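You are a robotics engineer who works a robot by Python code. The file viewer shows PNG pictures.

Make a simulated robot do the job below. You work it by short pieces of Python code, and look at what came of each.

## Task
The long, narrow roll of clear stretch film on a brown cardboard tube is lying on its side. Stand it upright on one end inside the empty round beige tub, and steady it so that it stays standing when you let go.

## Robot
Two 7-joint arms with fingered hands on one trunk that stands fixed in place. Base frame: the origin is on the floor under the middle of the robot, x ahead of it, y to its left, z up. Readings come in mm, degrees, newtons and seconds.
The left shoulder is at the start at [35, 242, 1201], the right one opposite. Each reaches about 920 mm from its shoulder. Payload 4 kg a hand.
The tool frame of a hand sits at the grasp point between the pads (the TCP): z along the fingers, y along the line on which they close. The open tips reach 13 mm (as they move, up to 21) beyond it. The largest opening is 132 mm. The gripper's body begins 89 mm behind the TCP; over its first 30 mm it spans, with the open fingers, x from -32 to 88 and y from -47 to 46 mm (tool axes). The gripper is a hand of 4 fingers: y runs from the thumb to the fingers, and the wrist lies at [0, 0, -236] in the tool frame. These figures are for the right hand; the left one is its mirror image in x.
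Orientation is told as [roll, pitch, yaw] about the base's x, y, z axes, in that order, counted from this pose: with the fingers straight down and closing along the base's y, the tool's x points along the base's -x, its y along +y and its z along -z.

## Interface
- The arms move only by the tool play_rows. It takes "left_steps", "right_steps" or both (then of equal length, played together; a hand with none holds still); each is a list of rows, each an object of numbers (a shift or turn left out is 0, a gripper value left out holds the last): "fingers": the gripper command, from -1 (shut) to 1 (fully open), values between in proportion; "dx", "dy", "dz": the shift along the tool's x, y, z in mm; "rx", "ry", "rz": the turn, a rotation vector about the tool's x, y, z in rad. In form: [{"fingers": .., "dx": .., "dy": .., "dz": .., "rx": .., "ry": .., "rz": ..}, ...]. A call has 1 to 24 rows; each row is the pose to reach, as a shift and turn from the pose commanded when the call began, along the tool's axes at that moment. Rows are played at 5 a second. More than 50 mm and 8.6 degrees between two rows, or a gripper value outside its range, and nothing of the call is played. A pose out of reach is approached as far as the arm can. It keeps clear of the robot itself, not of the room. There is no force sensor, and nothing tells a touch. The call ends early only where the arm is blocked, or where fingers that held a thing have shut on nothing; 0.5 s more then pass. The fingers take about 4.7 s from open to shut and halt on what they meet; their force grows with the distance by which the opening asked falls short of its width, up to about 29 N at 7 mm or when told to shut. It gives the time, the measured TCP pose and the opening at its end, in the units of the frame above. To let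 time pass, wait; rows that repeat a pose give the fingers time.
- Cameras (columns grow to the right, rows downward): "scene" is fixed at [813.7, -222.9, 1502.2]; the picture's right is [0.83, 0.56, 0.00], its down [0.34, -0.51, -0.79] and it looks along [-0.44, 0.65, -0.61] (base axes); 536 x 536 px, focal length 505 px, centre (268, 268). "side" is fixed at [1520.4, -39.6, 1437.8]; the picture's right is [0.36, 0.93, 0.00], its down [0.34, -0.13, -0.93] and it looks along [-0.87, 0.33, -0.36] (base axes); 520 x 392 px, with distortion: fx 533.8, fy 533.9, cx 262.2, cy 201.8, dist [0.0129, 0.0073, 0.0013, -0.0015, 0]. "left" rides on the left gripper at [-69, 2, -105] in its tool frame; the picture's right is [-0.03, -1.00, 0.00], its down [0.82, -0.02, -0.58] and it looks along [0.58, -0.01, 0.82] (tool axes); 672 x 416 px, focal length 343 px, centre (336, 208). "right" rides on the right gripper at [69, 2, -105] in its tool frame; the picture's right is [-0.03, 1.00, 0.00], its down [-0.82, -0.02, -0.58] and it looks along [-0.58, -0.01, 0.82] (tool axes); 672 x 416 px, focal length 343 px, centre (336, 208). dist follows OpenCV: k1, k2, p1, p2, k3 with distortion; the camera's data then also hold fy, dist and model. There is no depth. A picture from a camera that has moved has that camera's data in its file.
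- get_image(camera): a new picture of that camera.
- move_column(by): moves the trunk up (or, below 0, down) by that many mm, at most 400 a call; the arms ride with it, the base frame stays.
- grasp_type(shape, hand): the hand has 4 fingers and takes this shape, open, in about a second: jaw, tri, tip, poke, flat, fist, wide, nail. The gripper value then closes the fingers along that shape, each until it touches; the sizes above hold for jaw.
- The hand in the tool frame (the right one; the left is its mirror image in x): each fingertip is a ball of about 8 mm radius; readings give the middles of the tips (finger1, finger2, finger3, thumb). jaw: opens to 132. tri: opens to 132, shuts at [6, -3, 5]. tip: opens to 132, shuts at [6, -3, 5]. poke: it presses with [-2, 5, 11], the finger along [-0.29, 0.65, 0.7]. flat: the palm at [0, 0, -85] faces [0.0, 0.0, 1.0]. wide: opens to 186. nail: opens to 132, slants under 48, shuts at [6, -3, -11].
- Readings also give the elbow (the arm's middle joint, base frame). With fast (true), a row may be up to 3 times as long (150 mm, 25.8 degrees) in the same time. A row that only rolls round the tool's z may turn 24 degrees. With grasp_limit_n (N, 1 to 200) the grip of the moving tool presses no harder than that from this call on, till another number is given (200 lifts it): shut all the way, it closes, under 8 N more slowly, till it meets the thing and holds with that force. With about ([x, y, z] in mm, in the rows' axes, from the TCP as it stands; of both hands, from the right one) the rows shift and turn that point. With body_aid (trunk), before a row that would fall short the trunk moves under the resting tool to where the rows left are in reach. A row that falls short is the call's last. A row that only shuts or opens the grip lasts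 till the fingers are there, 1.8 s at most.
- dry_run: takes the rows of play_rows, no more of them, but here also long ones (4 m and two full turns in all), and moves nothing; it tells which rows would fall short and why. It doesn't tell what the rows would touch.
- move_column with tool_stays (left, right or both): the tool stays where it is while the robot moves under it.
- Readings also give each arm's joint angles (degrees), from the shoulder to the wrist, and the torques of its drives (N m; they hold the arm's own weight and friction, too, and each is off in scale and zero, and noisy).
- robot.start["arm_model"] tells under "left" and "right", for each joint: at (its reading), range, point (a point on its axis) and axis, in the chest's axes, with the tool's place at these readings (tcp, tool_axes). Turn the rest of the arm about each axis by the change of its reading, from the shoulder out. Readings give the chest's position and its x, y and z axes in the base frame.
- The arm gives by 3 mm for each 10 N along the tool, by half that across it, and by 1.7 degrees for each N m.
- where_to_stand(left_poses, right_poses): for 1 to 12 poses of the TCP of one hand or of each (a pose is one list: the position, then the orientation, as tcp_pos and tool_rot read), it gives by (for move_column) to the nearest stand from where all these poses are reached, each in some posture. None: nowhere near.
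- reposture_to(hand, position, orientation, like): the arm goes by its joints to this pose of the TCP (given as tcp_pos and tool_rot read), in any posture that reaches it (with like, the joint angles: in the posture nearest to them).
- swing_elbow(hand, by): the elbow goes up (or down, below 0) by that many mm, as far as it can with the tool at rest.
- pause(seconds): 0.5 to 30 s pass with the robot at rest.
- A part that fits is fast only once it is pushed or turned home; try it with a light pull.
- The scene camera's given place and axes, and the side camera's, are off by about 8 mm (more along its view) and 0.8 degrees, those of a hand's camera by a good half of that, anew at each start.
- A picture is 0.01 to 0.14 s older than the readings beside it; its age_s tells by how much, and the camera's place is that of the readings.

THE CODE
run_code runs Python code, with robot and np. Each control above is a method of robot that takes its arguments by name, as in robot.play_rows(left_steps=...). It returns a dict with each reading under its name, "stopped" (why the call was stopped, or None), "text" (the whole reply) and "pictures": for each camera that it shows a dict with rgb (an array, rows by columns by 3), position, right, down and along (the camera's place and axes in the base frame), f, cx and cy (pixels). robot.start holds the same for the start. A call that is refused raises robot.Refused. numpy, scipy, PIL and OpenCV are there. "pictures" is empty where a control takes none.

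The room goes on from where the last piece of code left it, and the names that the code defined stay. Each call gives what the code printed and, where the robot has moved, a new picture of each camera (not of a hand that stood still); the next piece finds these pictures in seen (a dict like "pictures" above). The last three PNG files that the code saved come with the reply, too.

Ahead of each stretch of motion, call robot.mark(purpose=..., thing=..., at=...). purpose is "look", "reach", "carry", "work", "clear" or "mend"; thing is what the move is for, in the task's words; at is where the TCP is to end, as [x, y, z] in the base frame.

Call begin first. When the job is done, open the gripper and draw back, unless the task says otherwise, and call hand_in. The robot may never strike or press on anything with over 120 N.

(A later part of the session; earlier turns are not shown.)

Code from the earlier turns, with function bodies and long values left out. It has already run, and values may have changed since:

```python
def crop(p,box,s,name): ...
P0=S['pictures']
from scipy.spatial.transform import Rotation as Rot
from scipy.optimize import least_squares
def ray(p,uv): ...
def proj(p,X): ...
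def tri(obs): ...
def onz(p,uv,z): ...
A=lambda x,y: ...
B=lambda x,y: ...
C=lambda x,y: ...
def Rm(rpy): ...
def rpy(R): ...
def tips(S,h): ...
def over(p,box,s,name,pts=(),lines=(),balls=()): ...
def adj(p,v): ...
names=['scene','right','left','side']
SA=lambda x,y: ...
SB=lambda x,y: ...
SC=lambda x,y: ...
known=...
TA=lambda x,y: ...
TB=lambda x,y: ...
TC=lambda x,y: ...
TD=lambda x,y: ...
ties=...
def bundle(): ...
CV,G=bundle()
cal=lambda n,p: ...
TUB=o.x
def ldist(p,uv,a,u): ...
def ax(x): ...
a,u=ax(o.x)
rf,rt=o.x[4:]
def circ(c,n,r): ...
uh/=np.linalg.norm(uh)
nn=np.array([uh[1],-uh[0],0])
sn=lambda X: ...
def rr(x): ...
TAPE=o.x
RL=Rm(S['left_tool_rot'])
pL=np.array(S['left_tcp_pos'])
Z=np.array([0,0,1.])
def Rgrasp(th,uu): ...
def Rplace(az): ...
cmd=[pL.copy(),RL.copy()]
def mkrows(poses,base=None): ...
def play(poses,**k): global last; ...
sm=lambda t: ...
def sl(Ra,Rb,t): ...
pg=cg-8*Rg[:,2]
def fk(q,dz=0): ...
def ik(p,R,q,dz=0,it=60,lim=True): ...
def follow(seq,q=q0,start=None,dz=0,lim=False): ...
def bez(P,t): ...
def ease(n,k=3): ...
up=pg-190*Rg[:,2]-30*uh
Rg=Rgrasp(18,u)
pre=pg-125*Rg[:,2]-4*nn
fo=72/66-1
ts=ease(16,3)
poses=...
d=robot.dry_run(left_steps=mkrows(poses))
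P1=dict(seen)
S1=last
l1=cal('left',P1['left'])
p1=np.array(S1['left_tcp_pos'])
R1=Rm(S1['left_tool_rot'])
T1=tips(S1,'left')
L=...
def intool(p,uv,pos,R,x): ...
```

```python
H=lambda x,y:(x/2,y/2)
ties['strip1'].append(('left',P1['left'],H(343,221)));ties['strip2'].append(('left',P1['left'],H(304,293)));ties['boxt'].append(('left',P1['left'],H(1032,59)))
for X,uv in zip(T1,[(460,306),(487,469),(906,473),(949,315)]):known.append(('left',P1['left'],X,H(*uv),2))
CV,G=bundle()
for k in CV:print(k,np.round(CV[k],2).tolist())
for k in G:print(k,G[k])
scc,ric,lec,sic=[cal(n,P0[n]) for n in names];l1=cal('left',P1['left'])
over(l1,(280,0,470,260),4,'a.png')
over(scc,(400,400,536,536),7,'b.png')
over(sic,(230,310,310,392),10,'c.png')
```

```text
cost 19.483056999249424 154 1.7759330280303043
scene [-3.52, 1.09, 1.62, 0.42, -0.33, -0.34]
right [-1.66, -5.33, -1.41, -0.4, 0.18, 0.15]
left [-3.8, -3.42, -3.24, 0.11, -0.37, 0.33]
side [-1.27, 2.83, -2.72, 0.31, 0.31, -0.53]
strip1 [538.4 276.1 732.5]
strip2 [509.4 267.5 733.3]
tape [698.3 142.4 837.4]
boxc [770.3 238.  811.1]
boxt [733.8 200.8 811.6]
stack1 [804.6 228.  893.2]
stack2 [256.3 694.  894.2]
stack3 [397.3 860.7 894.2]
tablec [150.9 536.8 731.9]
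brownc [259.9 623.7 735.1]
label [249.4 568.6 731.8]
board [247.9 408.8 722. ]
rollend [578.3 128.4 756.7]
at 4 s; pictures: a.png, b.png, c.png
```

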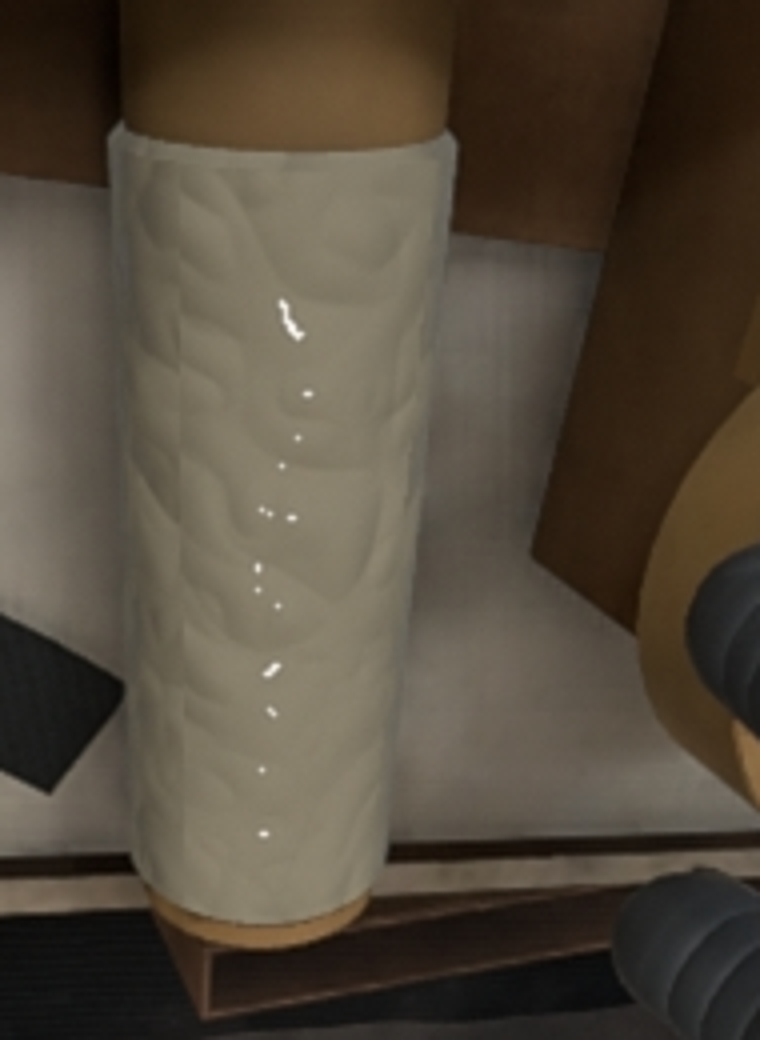

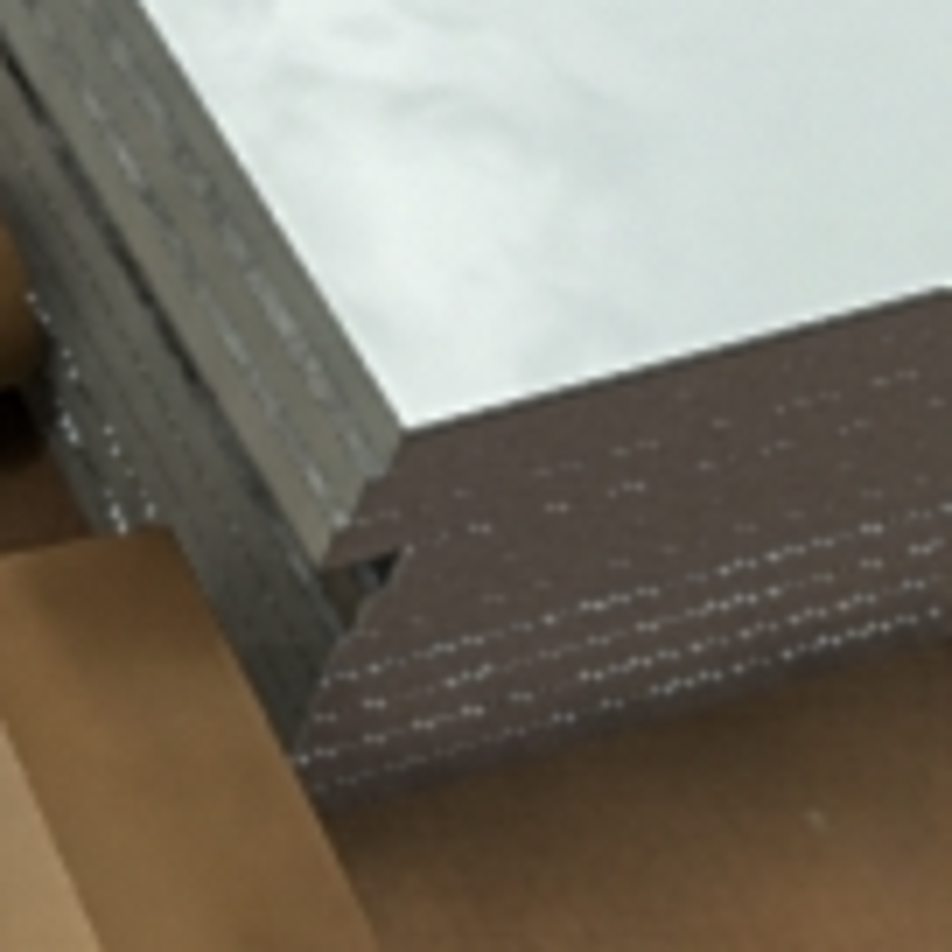

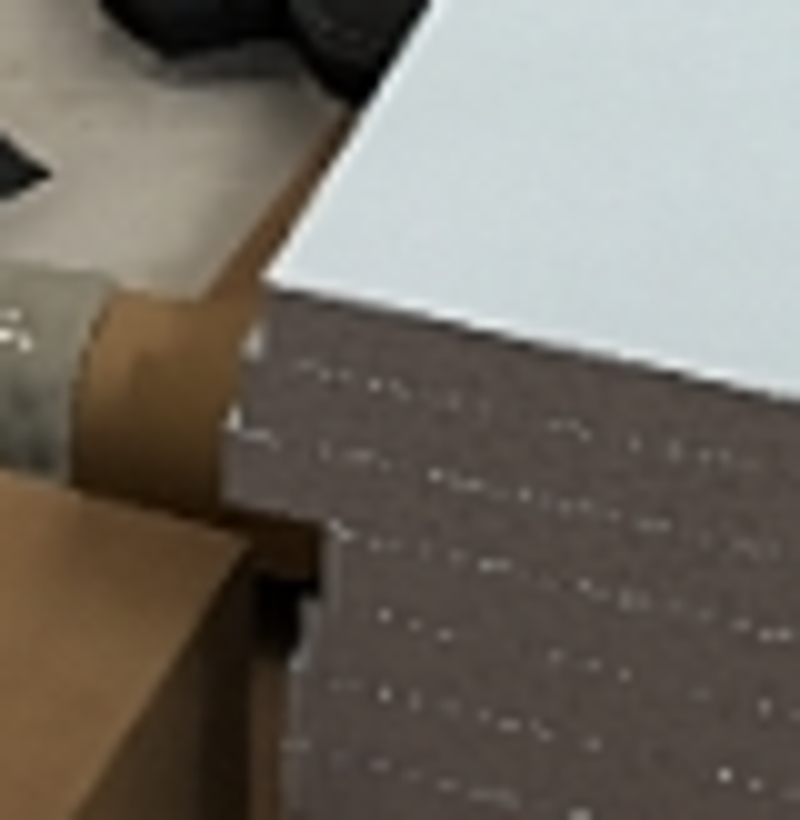

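```python
K=lambda x,y:(280+x/4,y/4)
film=[(scc,A(*q)) for q in [(170,365),(350,303),(545,232),(215,550),(390,490)]]+[(ric,B(*q)) for q in [(620,378),(670,415),(465,512),(550,571)]]+[(l1,K(*q)) for q in [(108,150),(457,160),(124,690),(131,850),(387,850),(452,230)]]*2
tube=[(scc,A(*q)) for q in [(590,225),(730,177),(660,382),(800,328)]]+[(ric,B(*q)) for q in [(700,448),(840,552),(605,593),(730,683)]]+[(l1,K(*q)) for q in [(121,10),(123,110),(456,10),(447,120)]]*2
def rr(x):
    a,u=ax(x)
    return [ldist(p,uv,a,u)-x[4] for p,uv in film]+[ldist(p,uv,a,u)-x[5] for p,uv in tube]
o=least_squares(rr,[578,756,.8,0,26,24]);print(o.x.round(3).tolist(),np.degrees(o.x[2]),o.fun)
a,u=ax(o.x);rf,rt=o.x[4:]
uh=np.array([u[0],u[1],0]);uh/=np.linalg.norm(uh);nn=np.array([uh[1],-uh[0],0])
ov=tri([(scc,(400+320/7,400+570/7)),(sic,(230+22.2,310+50.3))]);print('overhang',ov)
e=G['stack2']-G['stack1'];e[2]=0;e/=np.linalg.norm(e);m=np.array([e[1],-e[0],0]);print(m,(ov[0]-G['stack1'])@m)
cc=tri([(cal('scene',P1['scene']),(270+640/6,270+178/6)),(cal('side',P1['side']),(180+752/8,190+268/8))]);print('cam corner',R1.T@(cc[0]-p1))
TC_=np.array([698.4,142.7])
def fingerpts(op):
    k=(71.4-op)/16.4
    ch=np.array([[op/2+8,5,8.5],[54-6*k,-15,10],[57.5-2*k,-48,11],[30,-95,11]])
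    c=np.concatenate([np.linspace(ch[i],ch[i+1],6) for i in range(3)])
    return np.array([[x,sg*y,z,r] for x in(-18,18) for sg in(1,-1) for y,z,r in c])
body=np.array([[x,y,z,0] for x,z in[(-79,-99),(-87,-111),(-95,-124)] for y in(-8,12)]+[[x,y,-89,0] for x in(-32,32) for y in(-45,45)])
def clear(p,R,op):
    F=np.r_[fingerpts(op),body];W=p+F[:,:3]@R.T;r=F[:,3]
    dr=np.linalg.norm(W[:,:2]-TC_,axis=1)-43.1;dz=np.maximum(np.maximum(811-W[:,2],W[:,2]-839),0)
    tape=(np.hypot(np.maximum(dr,0),dz)-r).min()
    dm=-(W-G['stack1'])@m-np.clip((893-W[:,2])/25,0,1)*7
    st=(np.hypot(np.maximum(dm,0),np.maximum(W[:,2]-894,0))-r).min()
    tb=(W[:,2]-r-735).min()
    bx=(np.hypot(np.maximum((W-G['boxc'])@np.array([-.714,.70,0]),0),np.maximum(W[:,2]-811,0))-r).min()
    ro=(np.linalg.norm(np.cross(W-a,u),axis=1)-r-np.where((W-a)@u<150,rf,rt)).min()
    return np.array([tape,st,tb,bx,ro])
def gpose(s,th,ph,zc=4,off=0):
    R=Rgrasp(th,u)@Rot.from_rotvec([0,-np.radians(ph),0]).as_matrix()
    return a+s*u-zc*R[:,2]+off*R[:,1],R
for s,th,ph in [(105,18,0),(115,24,0),(148,18,13),(150,15,15),(153,18,15),(153,20,15),(155,15,17),(155,18,17),(175,10,25),(175,15,25)]:
    p,R=gpose(s,th,ph,4,2)
    print(s,th,ph,'z',R[:,2].round(2).tolist(),clear(p,R,71.4),clear(p,R,54))
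```

```text
[579.975, 758.289, 0.952, 0.028, 27.851, 25.35] 54.52522060274404 [-0.2 -0.5  0.4 -0.8  0.5  0.1  0.1  0.2  0.1 -0.2 -0.   0.2 -0.1 -0.2  0.3 -0.2 -0.   0.2 -0.1 -0.2  0.3  0.4  0.1  0.8  0.2  0.3  0.4 -1.3 -0.8
 -0.3 -0.2  0.1  0.3 -0.3 -0.2  0.1  0.3]
overhang (array([800.1, 222.7, 845.2]), [array([-0.1,  0.4]), array([ 0.2, -0.2])])
[0.6 0.8 0. ] -6.900985687258573
cam corner [ -91.7   -2.1 -127.5]
105 18 0 z [0.27, -0.16, -0.95] [-4.7 26.4  2.2 19.7  5.4] [-0.9 26.4  4.9 25.7 -3.3]
115 24 0 z [0.35, -0.22, -0.91] [ 0.9 15.7 -2.  25.   5.4] [ 5.5 15.7  1.6 30.8 -3.3]
148 18 13 z [0.39, 0.03, -0.92] [ 8.  19.6 -0.4 24.5  5.7] [ 9.6 19.6  2.3 30.5 -3. ]
150 15 15 z [0.37, 0.09, -0.93] [ 5.5 23.7  1.3 23.   5.7] [ 7.2 23.7  3.5 27.8 -2.9]
153 18 15 z [0.41, 0.06, -0.91] [ 9.8 20.4 -0.8 24.9  5.7] [11.4 20.4  1.8 30.9 -2.9]
153 20 15 z [0.43, 0.04, -0.9] [11.5 20.1 -2.3 26.   5.7] [13.1 20.1  0.7 31.9 -2.9]
155 15 17 z [0.39, 0.12, -0.92] [ 7.5 23.7  0.9 23.5  5.8] [ 9.1 23.7  3.1 28.1 -2.8]
155 18 17 z [0.43, 0.09, -0.9] [ 9.8 24.  -1.3 24.9  5.8] [11.4 24.   1.3 30.8 -2.8]
175 10 25 z [0.39, 0.27, -0.88] [14.3 11.6  3.  22.2  8.4] [15.6 12.3  4.5 24.3 -0.2]
175 15 25 z [0.45, 0.23, -0.86] [17.  11.9 -0.8 25.6  8.4] [18.3 12.5  1.5 28.7 -0.2]
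at 4 s; pictures: none, as the robot has not moved
```

```python
r=robot.get_image(camera='left');print(r['text'][:300])
cmd[0],cmd[1]=p1.copy(),R1.copy()
pg,Rg=gpose(153,16,12,4,2)
pe=pg+1.5*Z
ts=ease(11,4)
desc=[(bez([p1,pe-75*Rg[:,2],pe-40*Rg[:,2],pe],t),sl(R1,Rg,min(1,t/.65)),None) for t in ts]
for p,R,_ in desc:print(p,clear(p,R,71.4))
axl=Rg.T@u;endl=Rg.T@(a-pg)
def place_pose(az,axl,endl,zend):
    R=Rplace(az);v=R@axl;w=np.cross(v,Z);R=Rot.from_rotvec(w/np.linalg.norm(w)*np.arccos(v@Z)).as_matrix()@R
    return np.array([TUB[0],TUB[1],zend])-R@endl,R
qn=np.array(S1['left_joint angles'])
up=pg-170*Rg[:,2]
qu=follow([(pg,Rg,None),(up,Rg,None)],qn)
for az in (0,10,20):
    ab,Rp=place_pose(az,axl,endl,985);pp=ab-87*Z
    qa,e=ik(ab,Rp,[95,100,-107,110,-90,-35,-90]);print(az,qa,e)
    car=[fk(qu+(qa-qu)*t)[:2]+(None,) for t in np.linspace(0,1,15)[1:]]
    for p,R,_ in car[::2]:print('   ',p,p+R@endl,p+R@(endl+223*axl))
    tail=[(pp,Rp,None),(pp-90*Rplace(az)[:,2],Rp,None),(pp-130*Rplace(az)[:,2]+40*Z,Rp,None)]
    follow(tail,qa,start=(ab,Rp))
    print(robot.dry_run(left_steps=mkrows([(pg,Rg,None),(up,Rg,None)]+car+tail))['text'])
```

```text
taken
[605.4 238.3 885.2] [ 62.   90.3 122.9 101.1  96. ]
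[611.8 240.8 875.8] [ 52.4  83.2 113.3  91.8  86. ]
[620.4 243.9 862.4] [40.  71.4 99.6 79.  72. ]
[630.4 247.2 845.8] [28.2 61.1 82.5 64.3 55.2]
[638.7 249.7 830.3] [21.1 51.4 66.7 52.5 40.3]
[645.9 251.4 815.7] [15.1 41.8 51.7 43.7 27.4]
[652.1 252.6 801.7] [13.2 33.6 37.4 35.7 16.9]
[657.8 253.4 788. ] [11.8 25.3 23.7 29.5  9.6]
[661.8 253.8 777.7] [10.7 18.7 13.4 27.   6.4]
[664.4 254.1 770.8] [10.3 15.1  6.5 25.3  5.8]
[665.8 254.2 767.3] [10.1 13.3  3.  24.4  5.9]
[665.8 254.2 765.8] [  83.2   33.2 -110.3   72.1 -110.2   49.7   17.6] 0.0 elbow [ 340.9  411.6 1135.6]
[605.3 248.4 924.6] [  99.7   45.6 -107.7   99.1 -107.    66.2   24.9] 0.0 elbow [ 304.   473.9 1221.2]
0 [  93.   106.8 -108.8  111.4  -86.2  -30.3 -100.7] 0.13102003897579
    [607.4 257.8 923. ] [508.  142.5 919.6] [657.1 308.3 920.2]
    [611.8 280.8 930.6] [491.9 187.4 921.7] [670.8 320.1 931.1]
    [614.9 312.9 951.2] [486.6 237.5 919.2] [677.9 343.2 963.4]
    [613.5 356.8 982.7] [492.6 293.  915.8] [ 673.3  381.4 1012. ]
    [ 602.8  413.1 1022.4] [506.7 357.8 918.1] [ 651.4  433.9 1069.7]
    [ 577.7  480.  1067.1] [520.3 437.1 932.8] [ 608.9  495.4 1129. ]
    [ 533.7  552.6 1113.9] [519.1 533.6 963.6] [ 545.9  557.8 1183.6]
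[ 503.8  589.  1050.2] [  88.9   99.5 -120.7  104.6  -88.7  -46.6  -98.9] 0.2 elbow [   2.9  595.2 1187.8]
[ 413.8  589.  1050.2] [  85.   112.6 -121.   113.2  -98.4  -48.8  -94.6] 0.1 elbow [ -76.7  578.6 1201.6]
[ 373.8  589.  1090.2] [  81.5  122.3 -114.1  119.5 -103.1  -44.7  -89.3] 0.1 elbow [-128.4  555.9 1222.7]
every row is in reach
left fingertips at the last pose, as now bent (base frame): [[371.0, 632.0, 1105.0], [378.0, 632.0, 1070.0], [379.0, 544.0, 1070.0], [371.0, 544.0, 1105.0]]
10 [  93.5  105.9 -109.9  117.8  -59.9  -37.3 -128.5] 0.28781477679972456
    [600.9 249.2 921.3] [497.4 137.5 921.4] [652.3 297.8 916.9]
    [596.  254.6 930.1] [467.7 172.7 927.9] [658.5 288.1 927.6]
    [596.5 272.3 956.4] [459.5 212.1 928.1] [662.8 295.  967.1]
    [598.4 309.1 995. ] [472.9 256.9 926.4] [ 659.6  327.9 1025.6]
    [ 594.5  368.2 1039.7] [501.6 316.6 930.7] [ 641.3  386.9 1089.6]
    [ 576.   447.6 1083.7] [528.4 403.5 946. ] [ 602.8  463.6 1147.4]
    [ 534.6  540.3 1121.7] [527.2 520.8 970.9] [ 543.7  546.4 1191.8]
[ 503.5  588.2 1050.2] [  89.7   98.4 -122.1  110.9  -70.1  -51.8 -118.3] 0.2 elbow [   9.3  595.7 1186.4]
[ 414.9  572.6 1050.2] [  86.1  111.5 -123.6  122.1  -78.5  -53.4 -117.4] 0.2 elbow [ -71.   580.5 1197.5]
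[ 375.5  565.7 1090.2] [  83.6  122.  -117.5  130.   -80.4  -47.4 -116.4] 0.1 elbow [-128.5  556.2 1215. ]
every row is in reach
left fingertips at the last pose, as now bent (base frame): [[365.0, 609.0, 1105.0], [372.0, 610.0, 1070.0], [388.0, 523.0, 1070.0], [381.0, 522.0, 1105.0]]
20 [  92.   102.6 -109.4  122.4  -44.1  -50.5 -144.9] 0.0025568159179222717
    [597.6 239.5 920.6] [491.1 130.7 923.3] [650.4 286.6 914.9]
    [589.  227.2 933.4] [455.3 154.4 934.3] [653.7 256.1 929.8]
    [590.2 233.4 968.7] [449.9 182.6 938.4] [657.8 251.3 981. ]
    [ 596.7  267.7 1016.6] [474.2 218.1 941.1] [ 656.4  284.9 1051. ]
    [ 598.4  333.7 1065.8] [517.  277.4 950.1] [ 639.8  354.5 1119.5]
    [ 582.6  426.6 1106.1] [551.4 377.  965.6] [ 602.   445.4 1171.7]
    [ 538.3  533.9 1131.1] [540.1 513.8 980.2] [ 543.5  541.1 1201.5]
[ 503.3  587.5 1050.2] [  86.9   95.  -120.2  115.3  -55.4  -62.3 -132.3] 0.2 elbow [  30.   596.6 1186.1]
[ 418.8  556.7 1050.2] [  83.3  105.7 -123.5  128.8  -62.4  -67.  -134.3] 0.2 elbow [ -36.7  589.4 1196.7]
[ 381.2  543.  1090.2] [  81.9  115.8 -118.9  138.1  -62.3  -62.2 -137.6] 0.1 elbow [ -94.   572.1 1212.2]
every row is in reach
left fingertips at the last pose, as now bent (base frame): [[363.0, 584.0, 1105.0], [371.0, 587.0, 1070.0], [401.0, 504.0, 1070.0], [394.0, 502.0, 1106.0]]
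at 4 s; pictures: scene, side
```

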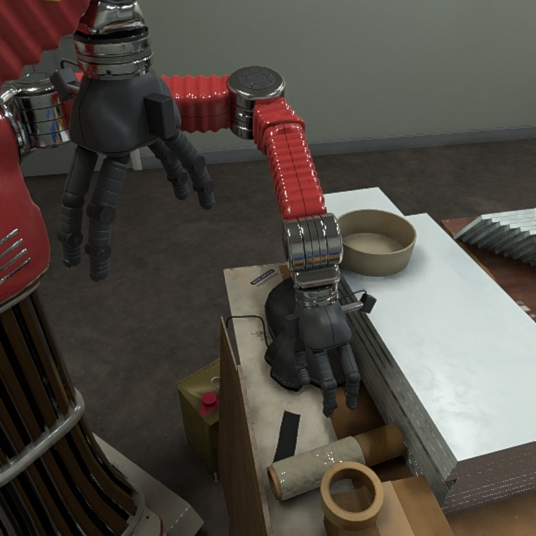

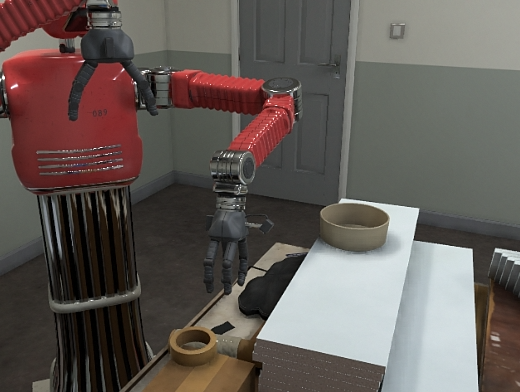

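```python
robot.mark(purpose='reach',thing='roll of clear stretch film',at=pe.tolist())
play(desc)
p2=np.array(last['left_tcp_pos']);R2=Rm(last['left_tool_rot']);print(clear(p2,R2,71.4), R2.T@(a+153*u-p2))
```

```text
t: 6.8
left_tcp_pos: [664.4, 255.8, 766.3]
left_tool_rot: [-16.4, -13.3, 58.1]
left_opening: 71.4
left_shape: jaw
left_fingertips: [[-18.5, 43.5, 4.9], [18.1, 43.7, 4.8], [18.1, -43.8, 4.9], [-18.0, -43.7, 4.2]]
left_joint angles: [83.5, 33.8, -110.2, 73.0, -110.8, 50.0, 18.4]
left_joint torques: [20.2, 1.74, 7.56, -0.83, -0.27, -0.28, -0.01]
left_elbow: [338.2, 414.7, 1138.5]
right_tcp_pos: [466.7, 57.1, 1230.0]
right_tool_rot: [0.1, 0.1, 0.0]
right_opening: 132.0
right_shape: jaw
right_fingertips: [[18.6, 74.3, 5.2], [-18.5, 73.9, 4.9], [-18.8, -74.0, 5.1], [17.9, -73.6, 4.7]]
right_joint angles: [112.1, 1.0, -69.2, 70.8, 102.2, -115.3, -13.9]
right_joint torques: [16.68, 2.77, 6.49, -0.47, 0.23, -0.59, -0.16]
right_elbow: [368.6, -221.7, 1321.4]
left joints allow a turn about the tool's z of: [190.0, -160.0]
trunk travel left (down, up): [-427.0, 328.0]
chest position: [17.4, -0.3, 1200.4]
chest axes: [[0.9982, 0.0, -0.06], [0.0, 1.0, -0.0001], [0.06, 0.0001, 0.9982]]
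cmd [665.8 254.2 767.3] [-16.4 -13.1  57.9]
[11.8 13.1  2.  26.4  3.8] [ 0.7 -3.8  4.9]
at 7 s; pictures: scene, left, side
```

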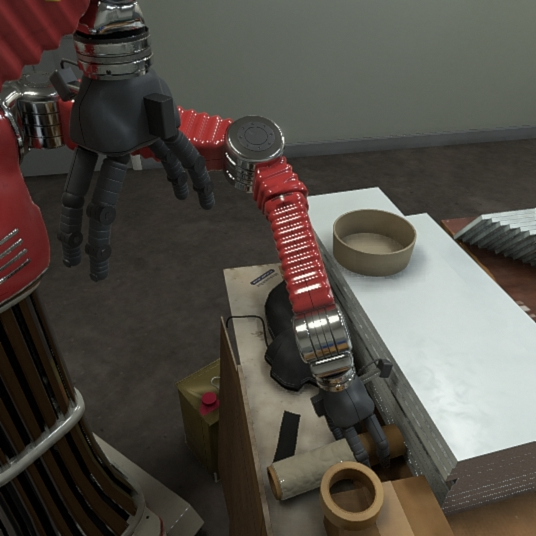

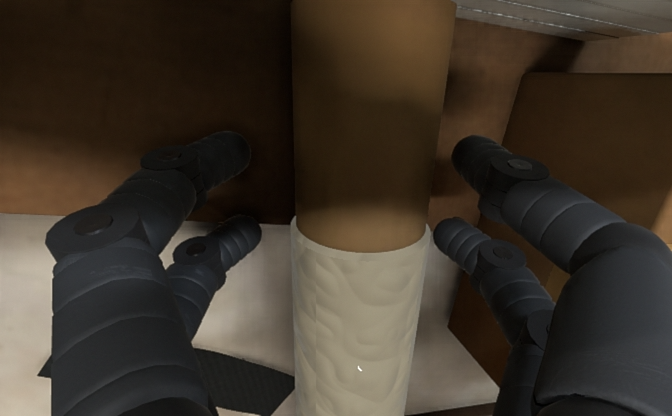

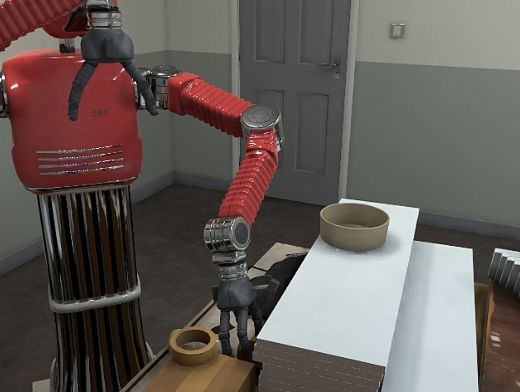

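```python
P2=dict(seen);l2=cal('left',P2['left'])
L=[circ(a+s*u,u,rf) for s in(60,100,144)]+[circ(a+s*u,u,rt) for s in(171,200,223)]
q=dict(l2);q['rgb']=(255*(l2['rgb']/255.)**.6).astype(np.uint8)
over(q,(150,0,550,416),3,'a.png',lines=L,balls=[(X,8) for X in tips(last,'left')])
```

```text
at 7 s; pictures: a.png
```

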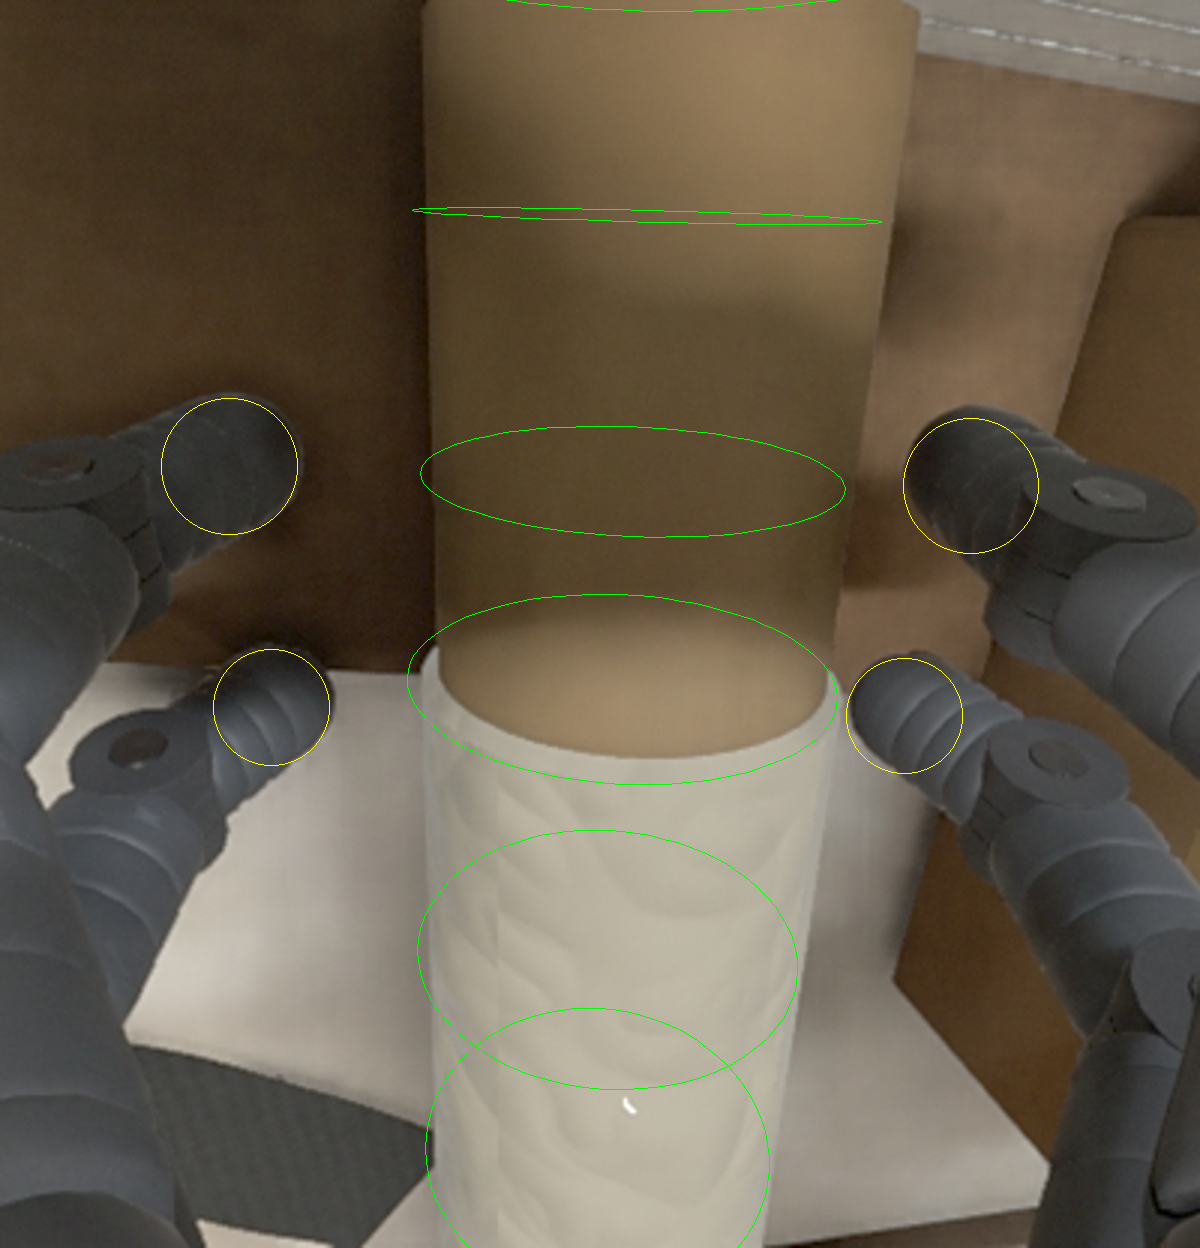

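```python
pc=cmd[0]+cmd[1]@[0,-4,1.5]
robot.mark(purpose='reach',thing='roll of clear stretch film',at=pc.tolist())
play([(pc,Rg,0.0),(pc,Rg,-1)])
```

```text
t: 8.6
left_tcp_pos: [669.4, 255.8, 763.8]
left_tool_rot: [-16.5, -13.5, 58.2]
left_opening: 46.1
left_shape: jaw
left_fingertips: [[-17.4, 32.0, 4.0], [18.2, 32.1, 5.5], [17.5, -31.3, 3.9], [-18.1, -27.9, 3.7]]
left_joint angles: [83.2, 33.0, -110.0, 71.8, -110.5, 50.0, 17.9]
left_joint torques: [21.36, 0.76, 8.17, -0.54, -0.41, -0.37, 0.12]
left_elbow: [340.6, 408.9, 1136.1]
right_tcp_pos: [466.8, 57.2, 1230.0]
right_tool_rot: [0.1, 0.1, 0.0]
right_opening: 132.0
right_shape: jaw
right_fingertips: [[18.6, 74.3, 5.2], [-18.5, 73.9, 4.9], [-18.8, -74.0, 5.1], [17.9, -73.6, 4.7]]
right_joint angles: [112.1, 1.0, -69.2, 70.8, 102.2, -115.3, -13.9]
right_joint torques: [16.74, 3.55, 6.59, 0.23, 0.2, -0.59, -0.15]
right_elbow: [368.6, -221.7, 1321.4]
left joints allow a turn about the tool's z of: [190.0, -160.0]
trunk travel left (down, up): [-427.0, 328.0]
chest position: [17.5, -0.3, 1200.4]
chest axes: [[0.9982, 0.0, -0.0601], [0.0, 1.0, -0.0001], [0.0601, 0.0001, 0.9982]]
cmd [669.4 252.  767. ] [-16.4 -13.1  57.9]
at 9 s; pictures: scene, left, side
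```

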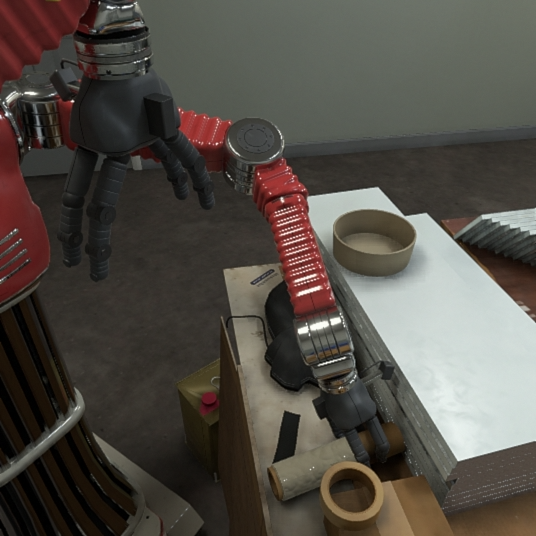

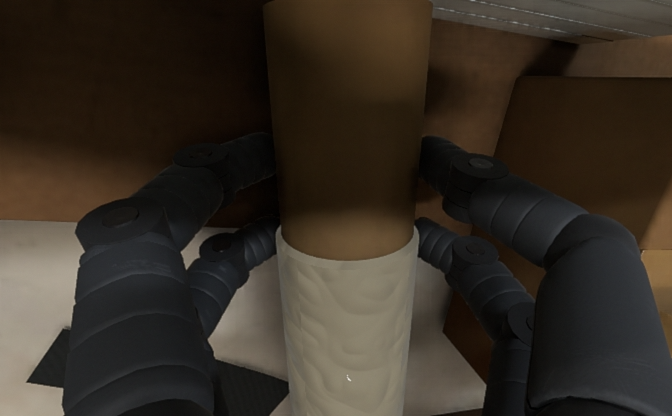

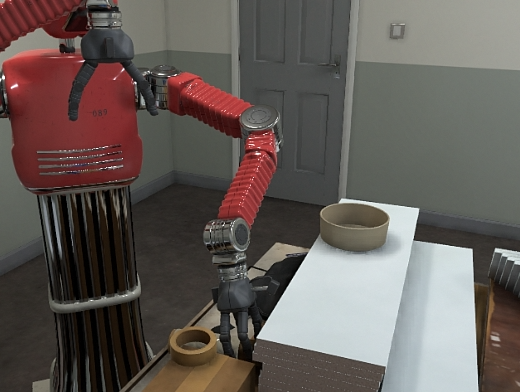

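```python
P3=dict(seen);S3=last
p3=np.array(last['left_tcp_pos']);R3=Rm(last['left_tool_rot'])
c0=cmd[0].copy()
top=c0+170*Z-45*uh-55*nn
lift=[(bez([c0,c0+30*Z-16*uh-16*nn,c0+90*Z-38*uh-42*nn,top],t),Rg,None) for t in ease(10,4)]
for p,R,_ in lift:
    d=p-c0;E=a+224*u+d+25*nn
    print(d,clear(p3+d,R,48),'end gap',round(-(E-G['stack1'])@m-7,1),'top z',round(E[2]+25))
robot.mark(purpose='carry',thing='roll of clear stretch film',at=[504,589,1050])
play(lift)
```

```text
[-2.4 -0.4  3.3] [13.  11.8  6.  31.1 -5.5] end gap -9.2 top z 793
[-7.5 -1.2 10.7] [13.6 17.3 13.4 34.7 -6.8] end gap -5.3 top z 800
[-15.6  -2.2  23.3] [15.8 27.2 26.  40.5 -3.6] end gap 0.7 top z 813
[-26.9  -3.5  43.2] [22.5 41.8 45.9 50.7 10.6] end gap 9.0 top z 833
[-38.3  -4.5  66.2] [31.3 58.1 69.  66.5 32.3] end gap 17.1 top z 856
[-49.2  -5.1  92.4] [47.6 65.6 95.1 84.1 58.7] end gap 24.6 top z 882
[-59.1  -5.3 121.4] [ 67.3  79.1 124.1 106.4  88.4] end gap 31.2 top z 911
[-65.6  -5.2 145. ] [ 86.7  86.1 147.7 126.1 112.5] end gap 35.3 top z 935
[-69.3  -4.9 161.5] [101.1  92.6 164.2 140.3 129.4] end gap 37.5 top z 951
[-70.9  -4.7 170. ] [108.7  95.7 172.7 147.7 138. ] end gap 38.4 top z 960
t: 11.1
left_tcp_pos: [596.3, 246.6, 934.9]
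left_tool_rot: [-16.5, -13.5, 58.2]
left_opening: 46.1
left_shape: jaw
left_fingertips: [[-17.4, 32.0, 4.0], [18.2, 32.1, 5.5], [17.5, -31.3, 3.9], [-19.3, -27.6, 3.9]]
left_joint angles: [101.6, 46.3, -108.0, 101.7, -106.7, 67.5, 26.6]
left_joint torques: [18.3, -1.34, 9.74, -1.47, -0.45, -0.3, 0.08]
left_elbow: [300.6, 480.9, 1228.5]
right_tcp_pos: [466.8, 57.0, 1230.0]
right_tool_rot: [0.1, 0.1, 0.0]
right_opening: 132.0
right_shape: jaw
right_fingertips: [[18.6, 74.3, 5.2], [-18.5, 73.9, 4.9], [-18.8, -74.0, 5.1], [17.9, -73.6, 4.7]]
right_joint angles: [112.0, 1.0, -69.2, 70.8, 102.2, -115.3, -13.9]
right_joint torques: [16.71, 2.95, 7.06, -0.16, 0.22, -0.59, -0.2]
right_elbow: [368.6, -221.7, 1321.4]
left joints allow a turn about the tool's z of: [200.0, -150.0]
trunk travel left (down, up): [-427.0, 328.0]
chest position: [17.4, -0.4, 1200.5]
chest axes: [[0.9982, 0.0, -0.06], [0.0, 1.0, 0.0], [0.06, 0.0, 0.9982]]
cmd [598.5 247.3 937. ] [-16.4 -13.1  57.9]
at 11 s; pictures: scene, left, side
```

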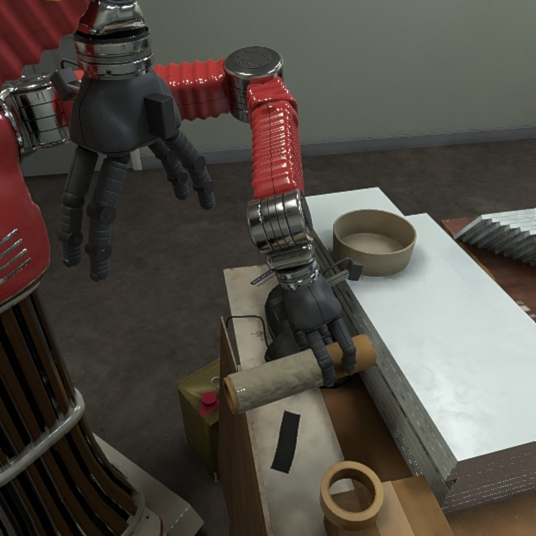

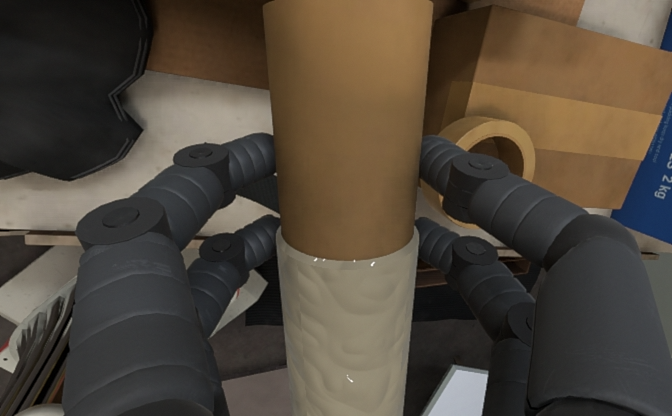

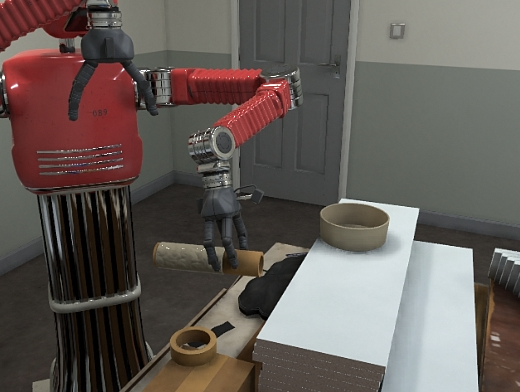

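```python
from scipy.ndimage import map_coordinates,gaussian_filter
P4=dict(seen);S4=last
def meas(S_): return np.array(S_['left_tcp_pos']),Rm(S_['left_tool_rot'])
p4,R4=meas(S4)
def sil(p,c,ax_,r,sg):
    w=c-p['position'];w=w-ax_*(w@ax_);D=np.linalg.norm(w);w/=D;t=np.cross(ax_,w)
    return c+r*(-w*r/D+sg*t*np.sqrt(1-(r/D)**2))
def edges(p,e0,ax_,ss,win):
    im=gaussian_filter(np.sqrt(p['rgb'].astype(float)),(0.6,0.6,0));out=[]
    for s in ss:
        r=rf if s<145 else rt
        for sg in(1,-1):
            X=sil(p,e0+s*ax_,ax_,r,sg);uv,uv2=proj(p,[X,X+ax_]);t=(uv2-uv)/np.linalg.norm(uv2-uv);n_=np.array([-t[1],t[0]])
            if not(3<uv[0]<im.shape[1]-3 and 3<uv[1]<im.shape[0]-3):continue
            k=np.arange(-win,win+.01,.1);Q=uv+k[:,None]*n_-.5
            v=np.stack([map_coordinates(im[...,c],[Q[:,1],Q[:,0]],order=3) for c in range(3)],1)
            g=np.linalg.norm(np.gradient(v,axis=0),axis=1);i=g.argmax()
            if 0<i<len(k)-1 and g[i]>.04: out.append((p,uv+k[i]*n_,s<145))
    return out
def fitroll(obs,e0,ax_,fixr=False):
    b1=np.cross(ax_,[.3,-.5,.2]);b1/=np.linalg.norm(b1);b2=np.cross(ax_,b1)
    def mk(x):
        v=ax_+x[2]*b1/100+x[3]*b2/100;return e0+x[0]*b1+x[1]*b2,v/np.linalg.norm(v)
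    def rr(x):
        e,v=mk(x)
        return [(ldist(p,uv,e,v)-(rf+x[4] if f else rt+x[5]))*p['f']/np.linalg.norm(e+130*v-p['position'])/(1.5 if p['f']<400 else .4) for p,uv,f in obs]+[x[4]*2,x[5]*2]
    o=least_squares(rr,np.zeros(6),loss='cauchy');print('n',len(obs),'x',o.x.round(2).tolist(),'med',np.median(np.abs(o.fun)).round(2))
    return mk(o.x)
def rollL(e,v): return [circ(e,v,rt),circ(e+6*v,v,rf),circ(e+145*v,v,rf),circ(e+223*v,v,rt)]
axl=R3.T@u;endl=R3.T@(a-p3)
cams={n:cal(n,P4[n]) for n in('scene','side','left')}
e0,v0=p4+R4@endl,R4@axl
for it in range(2):
    obs=edges(cams['scene'],e0,v0,list(range(12,115,8))+[200,208,215],3)+edges(cams['side'],e0,v0,list(range(12,110,8))+[190,200,208,215],3)+edges(cams['left'],e0,v0,list(range(50,125,8))+list(range(185,220,6)),10 if it==0 else 4)
    e0,v0=fitroll(obs,e0,v0)
print('before',axl.round(3).tolist(),endl)
axl=R4.T@v0;endl=R4.T@(e0-p4);print(axl.round(3).tolist(),endl)
over(cams['scene'],(210,320,390,430),7,'a.png',lines=rollL(e0,v0))
over(cams['side'],(140,225,280,290),9,'b.png',lines=rollL(e0,v0))
over(cams['left'],(150,0,550,416),2,'c.png',lines=rollL(e0,v0))
```

```text
n 93 x [-0.83, -4.6, -0.11, 3.29, -0.69, -0.28] med 0.49
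n 91 x [-0.08, 0.02, 0.12, -0.01, -0.68, -0.28] med 0.45
before [-0.977, -0.003, 0.215] [152.1  -0.1 -32.2]
[-0.975, 0.03, 0.218] [151.9  -4.6 -33.4]
at 11 s; pictures: a.png, b.png, c.png
```

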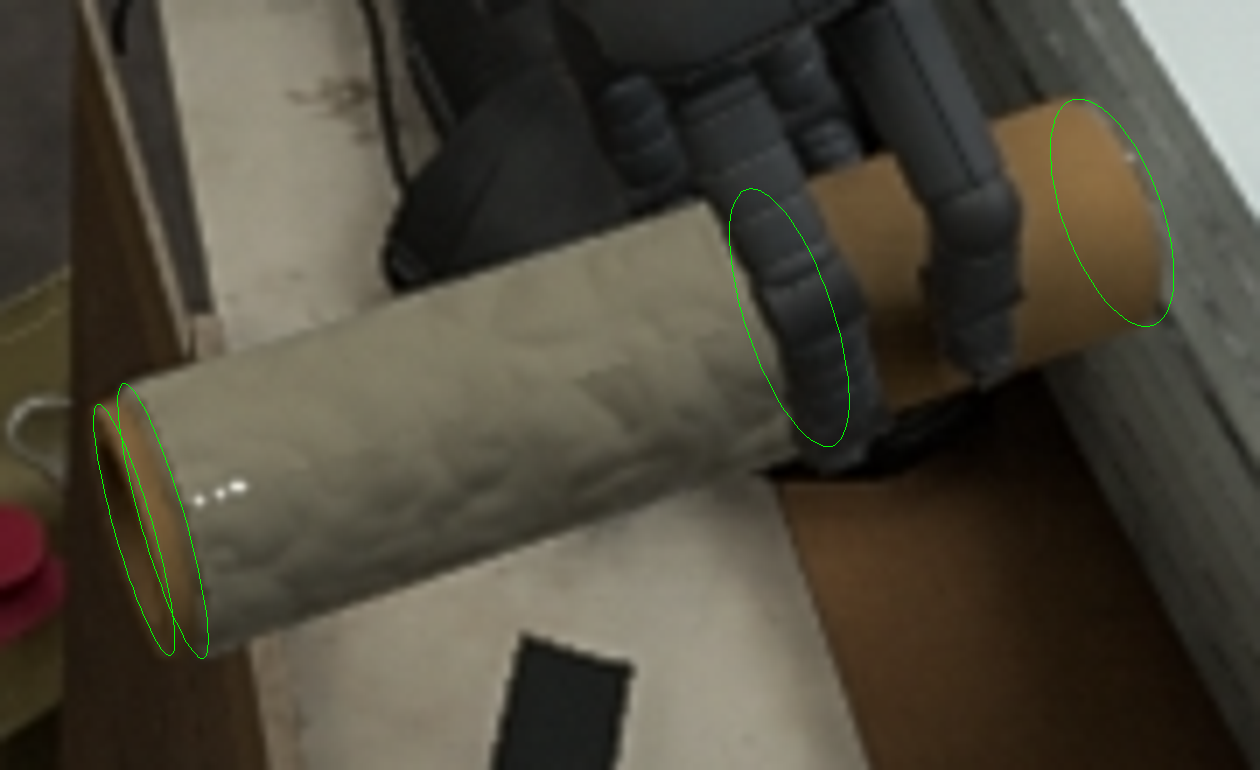

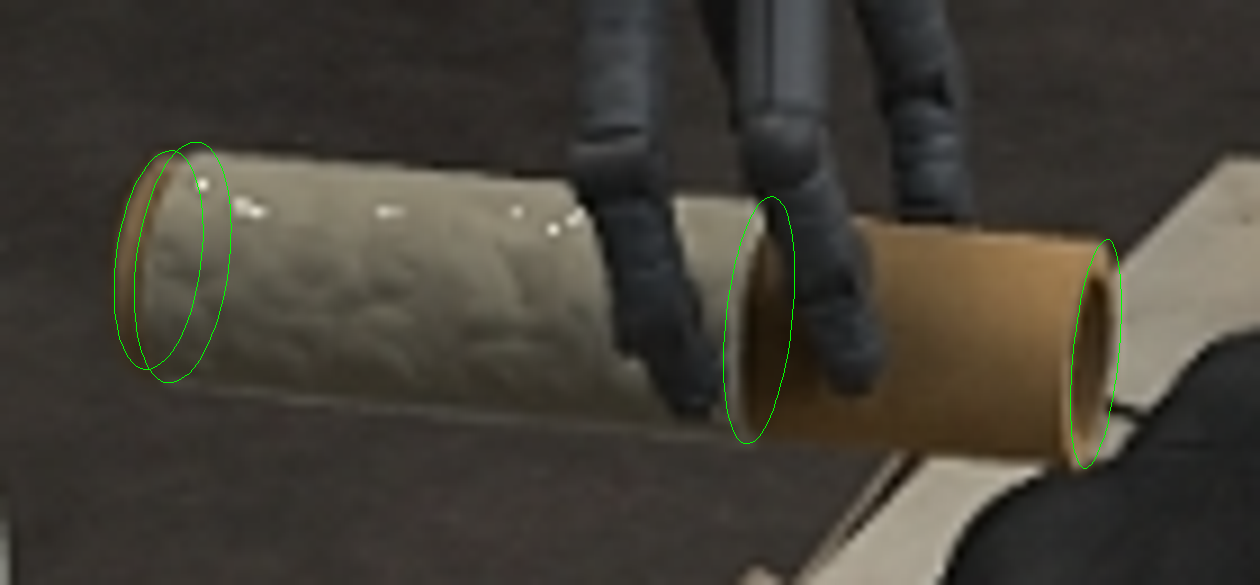

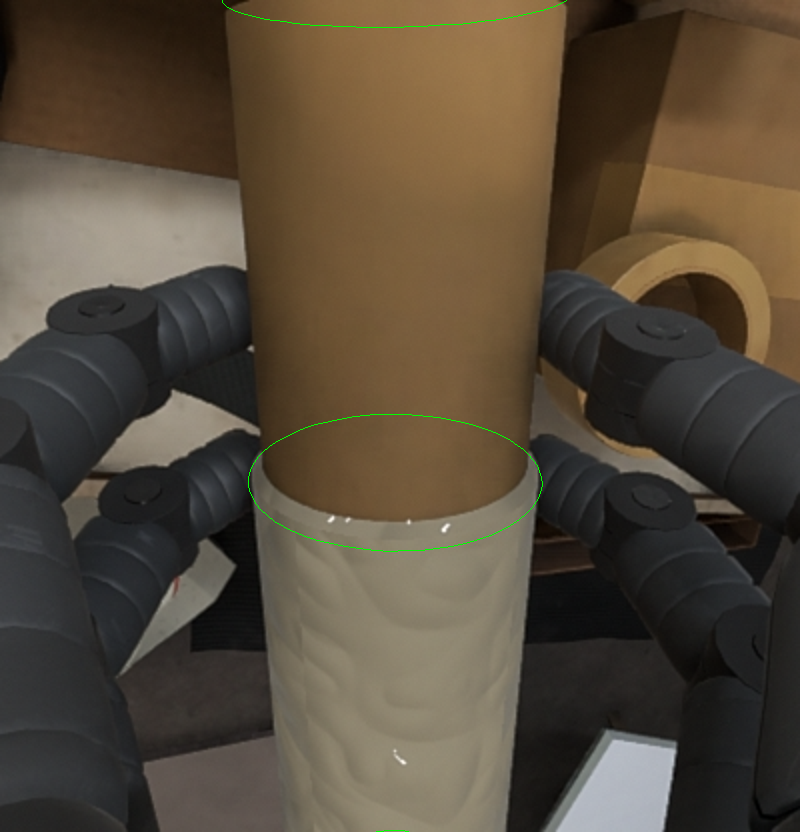

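```python
rim=[(scc,TA(*q)) for q in [(320,350),(400,258),(530,233),(700,267),(818,390),(600,506),(450,482),(350,420)]]+[(sic,TB(*q)) for q in [(210,237),(300,172),(420,160),(600,190),(697,268),(620,332),(500,346),(330,325)]]+[(lec,TC(*q)) for q in [(334,0),(385,100),(470,192),(560,245),(660,268),(760,248),(850,165),(897,30)]]
o=least_squares(lambda x:[np.linalg.norm(onz(p,uv,x[2])[:2]-x[:2])-x[3] for p,uv in rim],[500,550,940,80]);TUB=o.x;print('rim',TUB)
flo=[(scc,TA(*q)) for q in [(372,410),(430,384),(510,375),(600,386),(660,408)]]+[(sic,TB(*q)) for q in [(350,315),(430,308),(520,318)]]+[(lec,TC(*q)) for q in [(455,10),(490,85),(545,145),(620,187),(705,204),(780,185),(835,140)]]
o=least_squares(lambda x:[np.linalg.norm(onz(p,uv,x[2])[:2]-x[:2])-x[3] for p,uv in flo],[500,550,900,75]);FLO=o.x;print('floor',FLO,o.fun)
qn,_=ik(cmd[0],cmd[1],S4['left_joint angles'])
AZ=0
ab,Rp=place_pose(AZ,axl,endl,968)
qa,e=ik(ab,Rp,[92,104,-111,110,-87,-34,-100]);print(qa,e)
qb,_=ik(cmd[0]+100*Z+[-15,25,0],cmd[1],qn);qc,_=ik(ab+75*Z,Rp,qa)
qb=qb+(qc-qb)*.15;qc=qc+(qb-qc)*.03
tt=np.linspace(0,1,200);F=[fk(bez([qn,qb,qc,qa],t))[:2] for t in tt]
ds=[max(np.linalg.norm(F[i+1][0]-F[i][0])/40,np.degrees(Rot.from_matrix(F[i][1].T@F[i+1][1]).magnitude())/8.6) for i in range(199)]
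cs=np.r_[0,np.cumsum(ds)];print(cs[-1])
car=[fk(bez([qn,qb,qc,qa],t))[:2]+(None,) for t in np.interp(ease(21,4)*cs[-1],cs,tt)]
car[-1]=(ab,Rp,None)
for p,R,_ in car:
    W=np.concatenate([circ(p+R@(endl+s*axl),R@axl,28) for s in(0,55,110,165,223)])
    dt=np.hypot(np.maximum(np.linalg.norm(W[:,:2]-TUB[:2],axis=1)-82,0),np.maximum(W[:,2]-954,0)).min()
    print(p,'end',p+R@endl,'low',round(W[:,2].min()),'tub',round(dt),'wrist',p-236*R[:,2])
pp=ab-70*Z
print(robot.dry_run(left_steps=mkrows(car+[(pp,Rp,None),(pp-[90,0,0],Rp,None),(pp+[-130,0,40],Rp,None)]))['text'])
```

```text
rim [508.5 586.  953.7  81.8]
floor [506.5 588.3 898.9  72.7] [ 0.5  1.2  0.8  0.6 -0.5 -3.3  0.1  1.9 -1.9  0.1  0.2 -0.9 -0.2  0.4  1. ]
[  92.1  105.  -110.8  110.2  -86.5  -33.9 -102.4] 0.12156919980410144
14.886851501081999
[598.6 250.8 944.4] end [508.6 123.9 943.7] low 916 tub 203 wrist [ 513.4  247.7 1164.5]
[598.9 256.8 955.5] end [502.3 134.8 957. ] low 926 tub 200 wrist [ 510.5  264.6 1174.2]
[599.7 264.2 967.2] end [494.  150.1 970.1] low 937 tub 197 wrist [ 505.4  287.9 1182.3]
[601.5 273.7 979.9] end [485.1 170.5 981.2] low 951 tub 196 wrist [ 497.5  317.  1187.3]
[603.7 284.  991.8] end [478.8 191.3 987.3] low 959 tub 195 wrist [ 488.3  344.7 1188.6]
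[ 606.   295.9 1004. ] end [475.3 212.7 989.8] low 962 tub 195 wrist [ 477.8  371.  1187.4]
[ 608.   309.8 1016.6] end [474.6 234.5 989.5] low 962 tub 192 wrist [ 466.2  395.9 1184.4]
[ 609.4  325.8 1029.6] end [476.6 256.7 987.5] low 961 tub 183 wrist [ 453.6  419.4 1180.2]
[ 609.8  344.  1042.9] end [480.8 279.5 984.4] low 958 tub 172 wrist [ 440.1  441.3 1174.9]
[ 608.9  364.  1056.2] end [486.9 303.2 981.2] low 957 tub 157 wrist [ 426.   461.7 1169. ]
[ 606.4  385.8 1069.2] end [494.2 328.  978.2] low 955 tub 139 wrist [ 411.4  480.5 1162.6]
[ 602.1  408.9 1081.8] end [502.  354.1 976. ] low 955 tub 117 wrist [ 396.4  497.8 1155.7]
[ 596.   433.  1093.6] end [509.6 381.6 974.9] low 957 tub 97 wrist [ 381.1  513.7 1148.5]
[ 587.9  457.7 1104.6] end [516.2 410.7 974.8] low 959 tub 68 wrist [ 365.6  528.2 1141. ]
[ 577.8  482.6 1114.6] end [521.2 441.3 975.7] low 963 tub 39 wrist [ 350.   541.5 1133.1]
[ 565.7  507.4 1123.3] end [523.9 473.1 977.4] low 968 tub 17 wrist [ 334.3  553.5 1124.6]
[ 551.7  531.9 1130.2] end [523.9 506.  979.4] low 972 tub 18 wrist [ 318.4  564.5 1115.2]
[ 535.6  555.6 1134.7] end [520.7 539.6 980.7] low 977 tub 23 wrist [ 302.4  574.5 1104.1]
[ 522.   572.7 1134.9] end [515.8 564.8 979.6] low 978 tub 24 wrist [ 290.   581.4 1092.9]
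[ 511.9  583.2 1130.1] end [510.8 581.3 974.5] low 974 tub 20 wrist [ 281.1  585.6 1080.9]
[ 508.   586.  1123.6] end [508.5 586.  968. ] low 968 tub 14 wrist [ 277.7  586.8 1072.1]
every row is in reach
left fingertips at the last pose, as now bent (base frame): [[374.0, 617.0, 1110.0], [383.0, 618.0, 1075.0], [382.0, 555.0, 1073.0], [374.0, 557.0, 1109.0]]
at 11 s; pictures: scene, side
```

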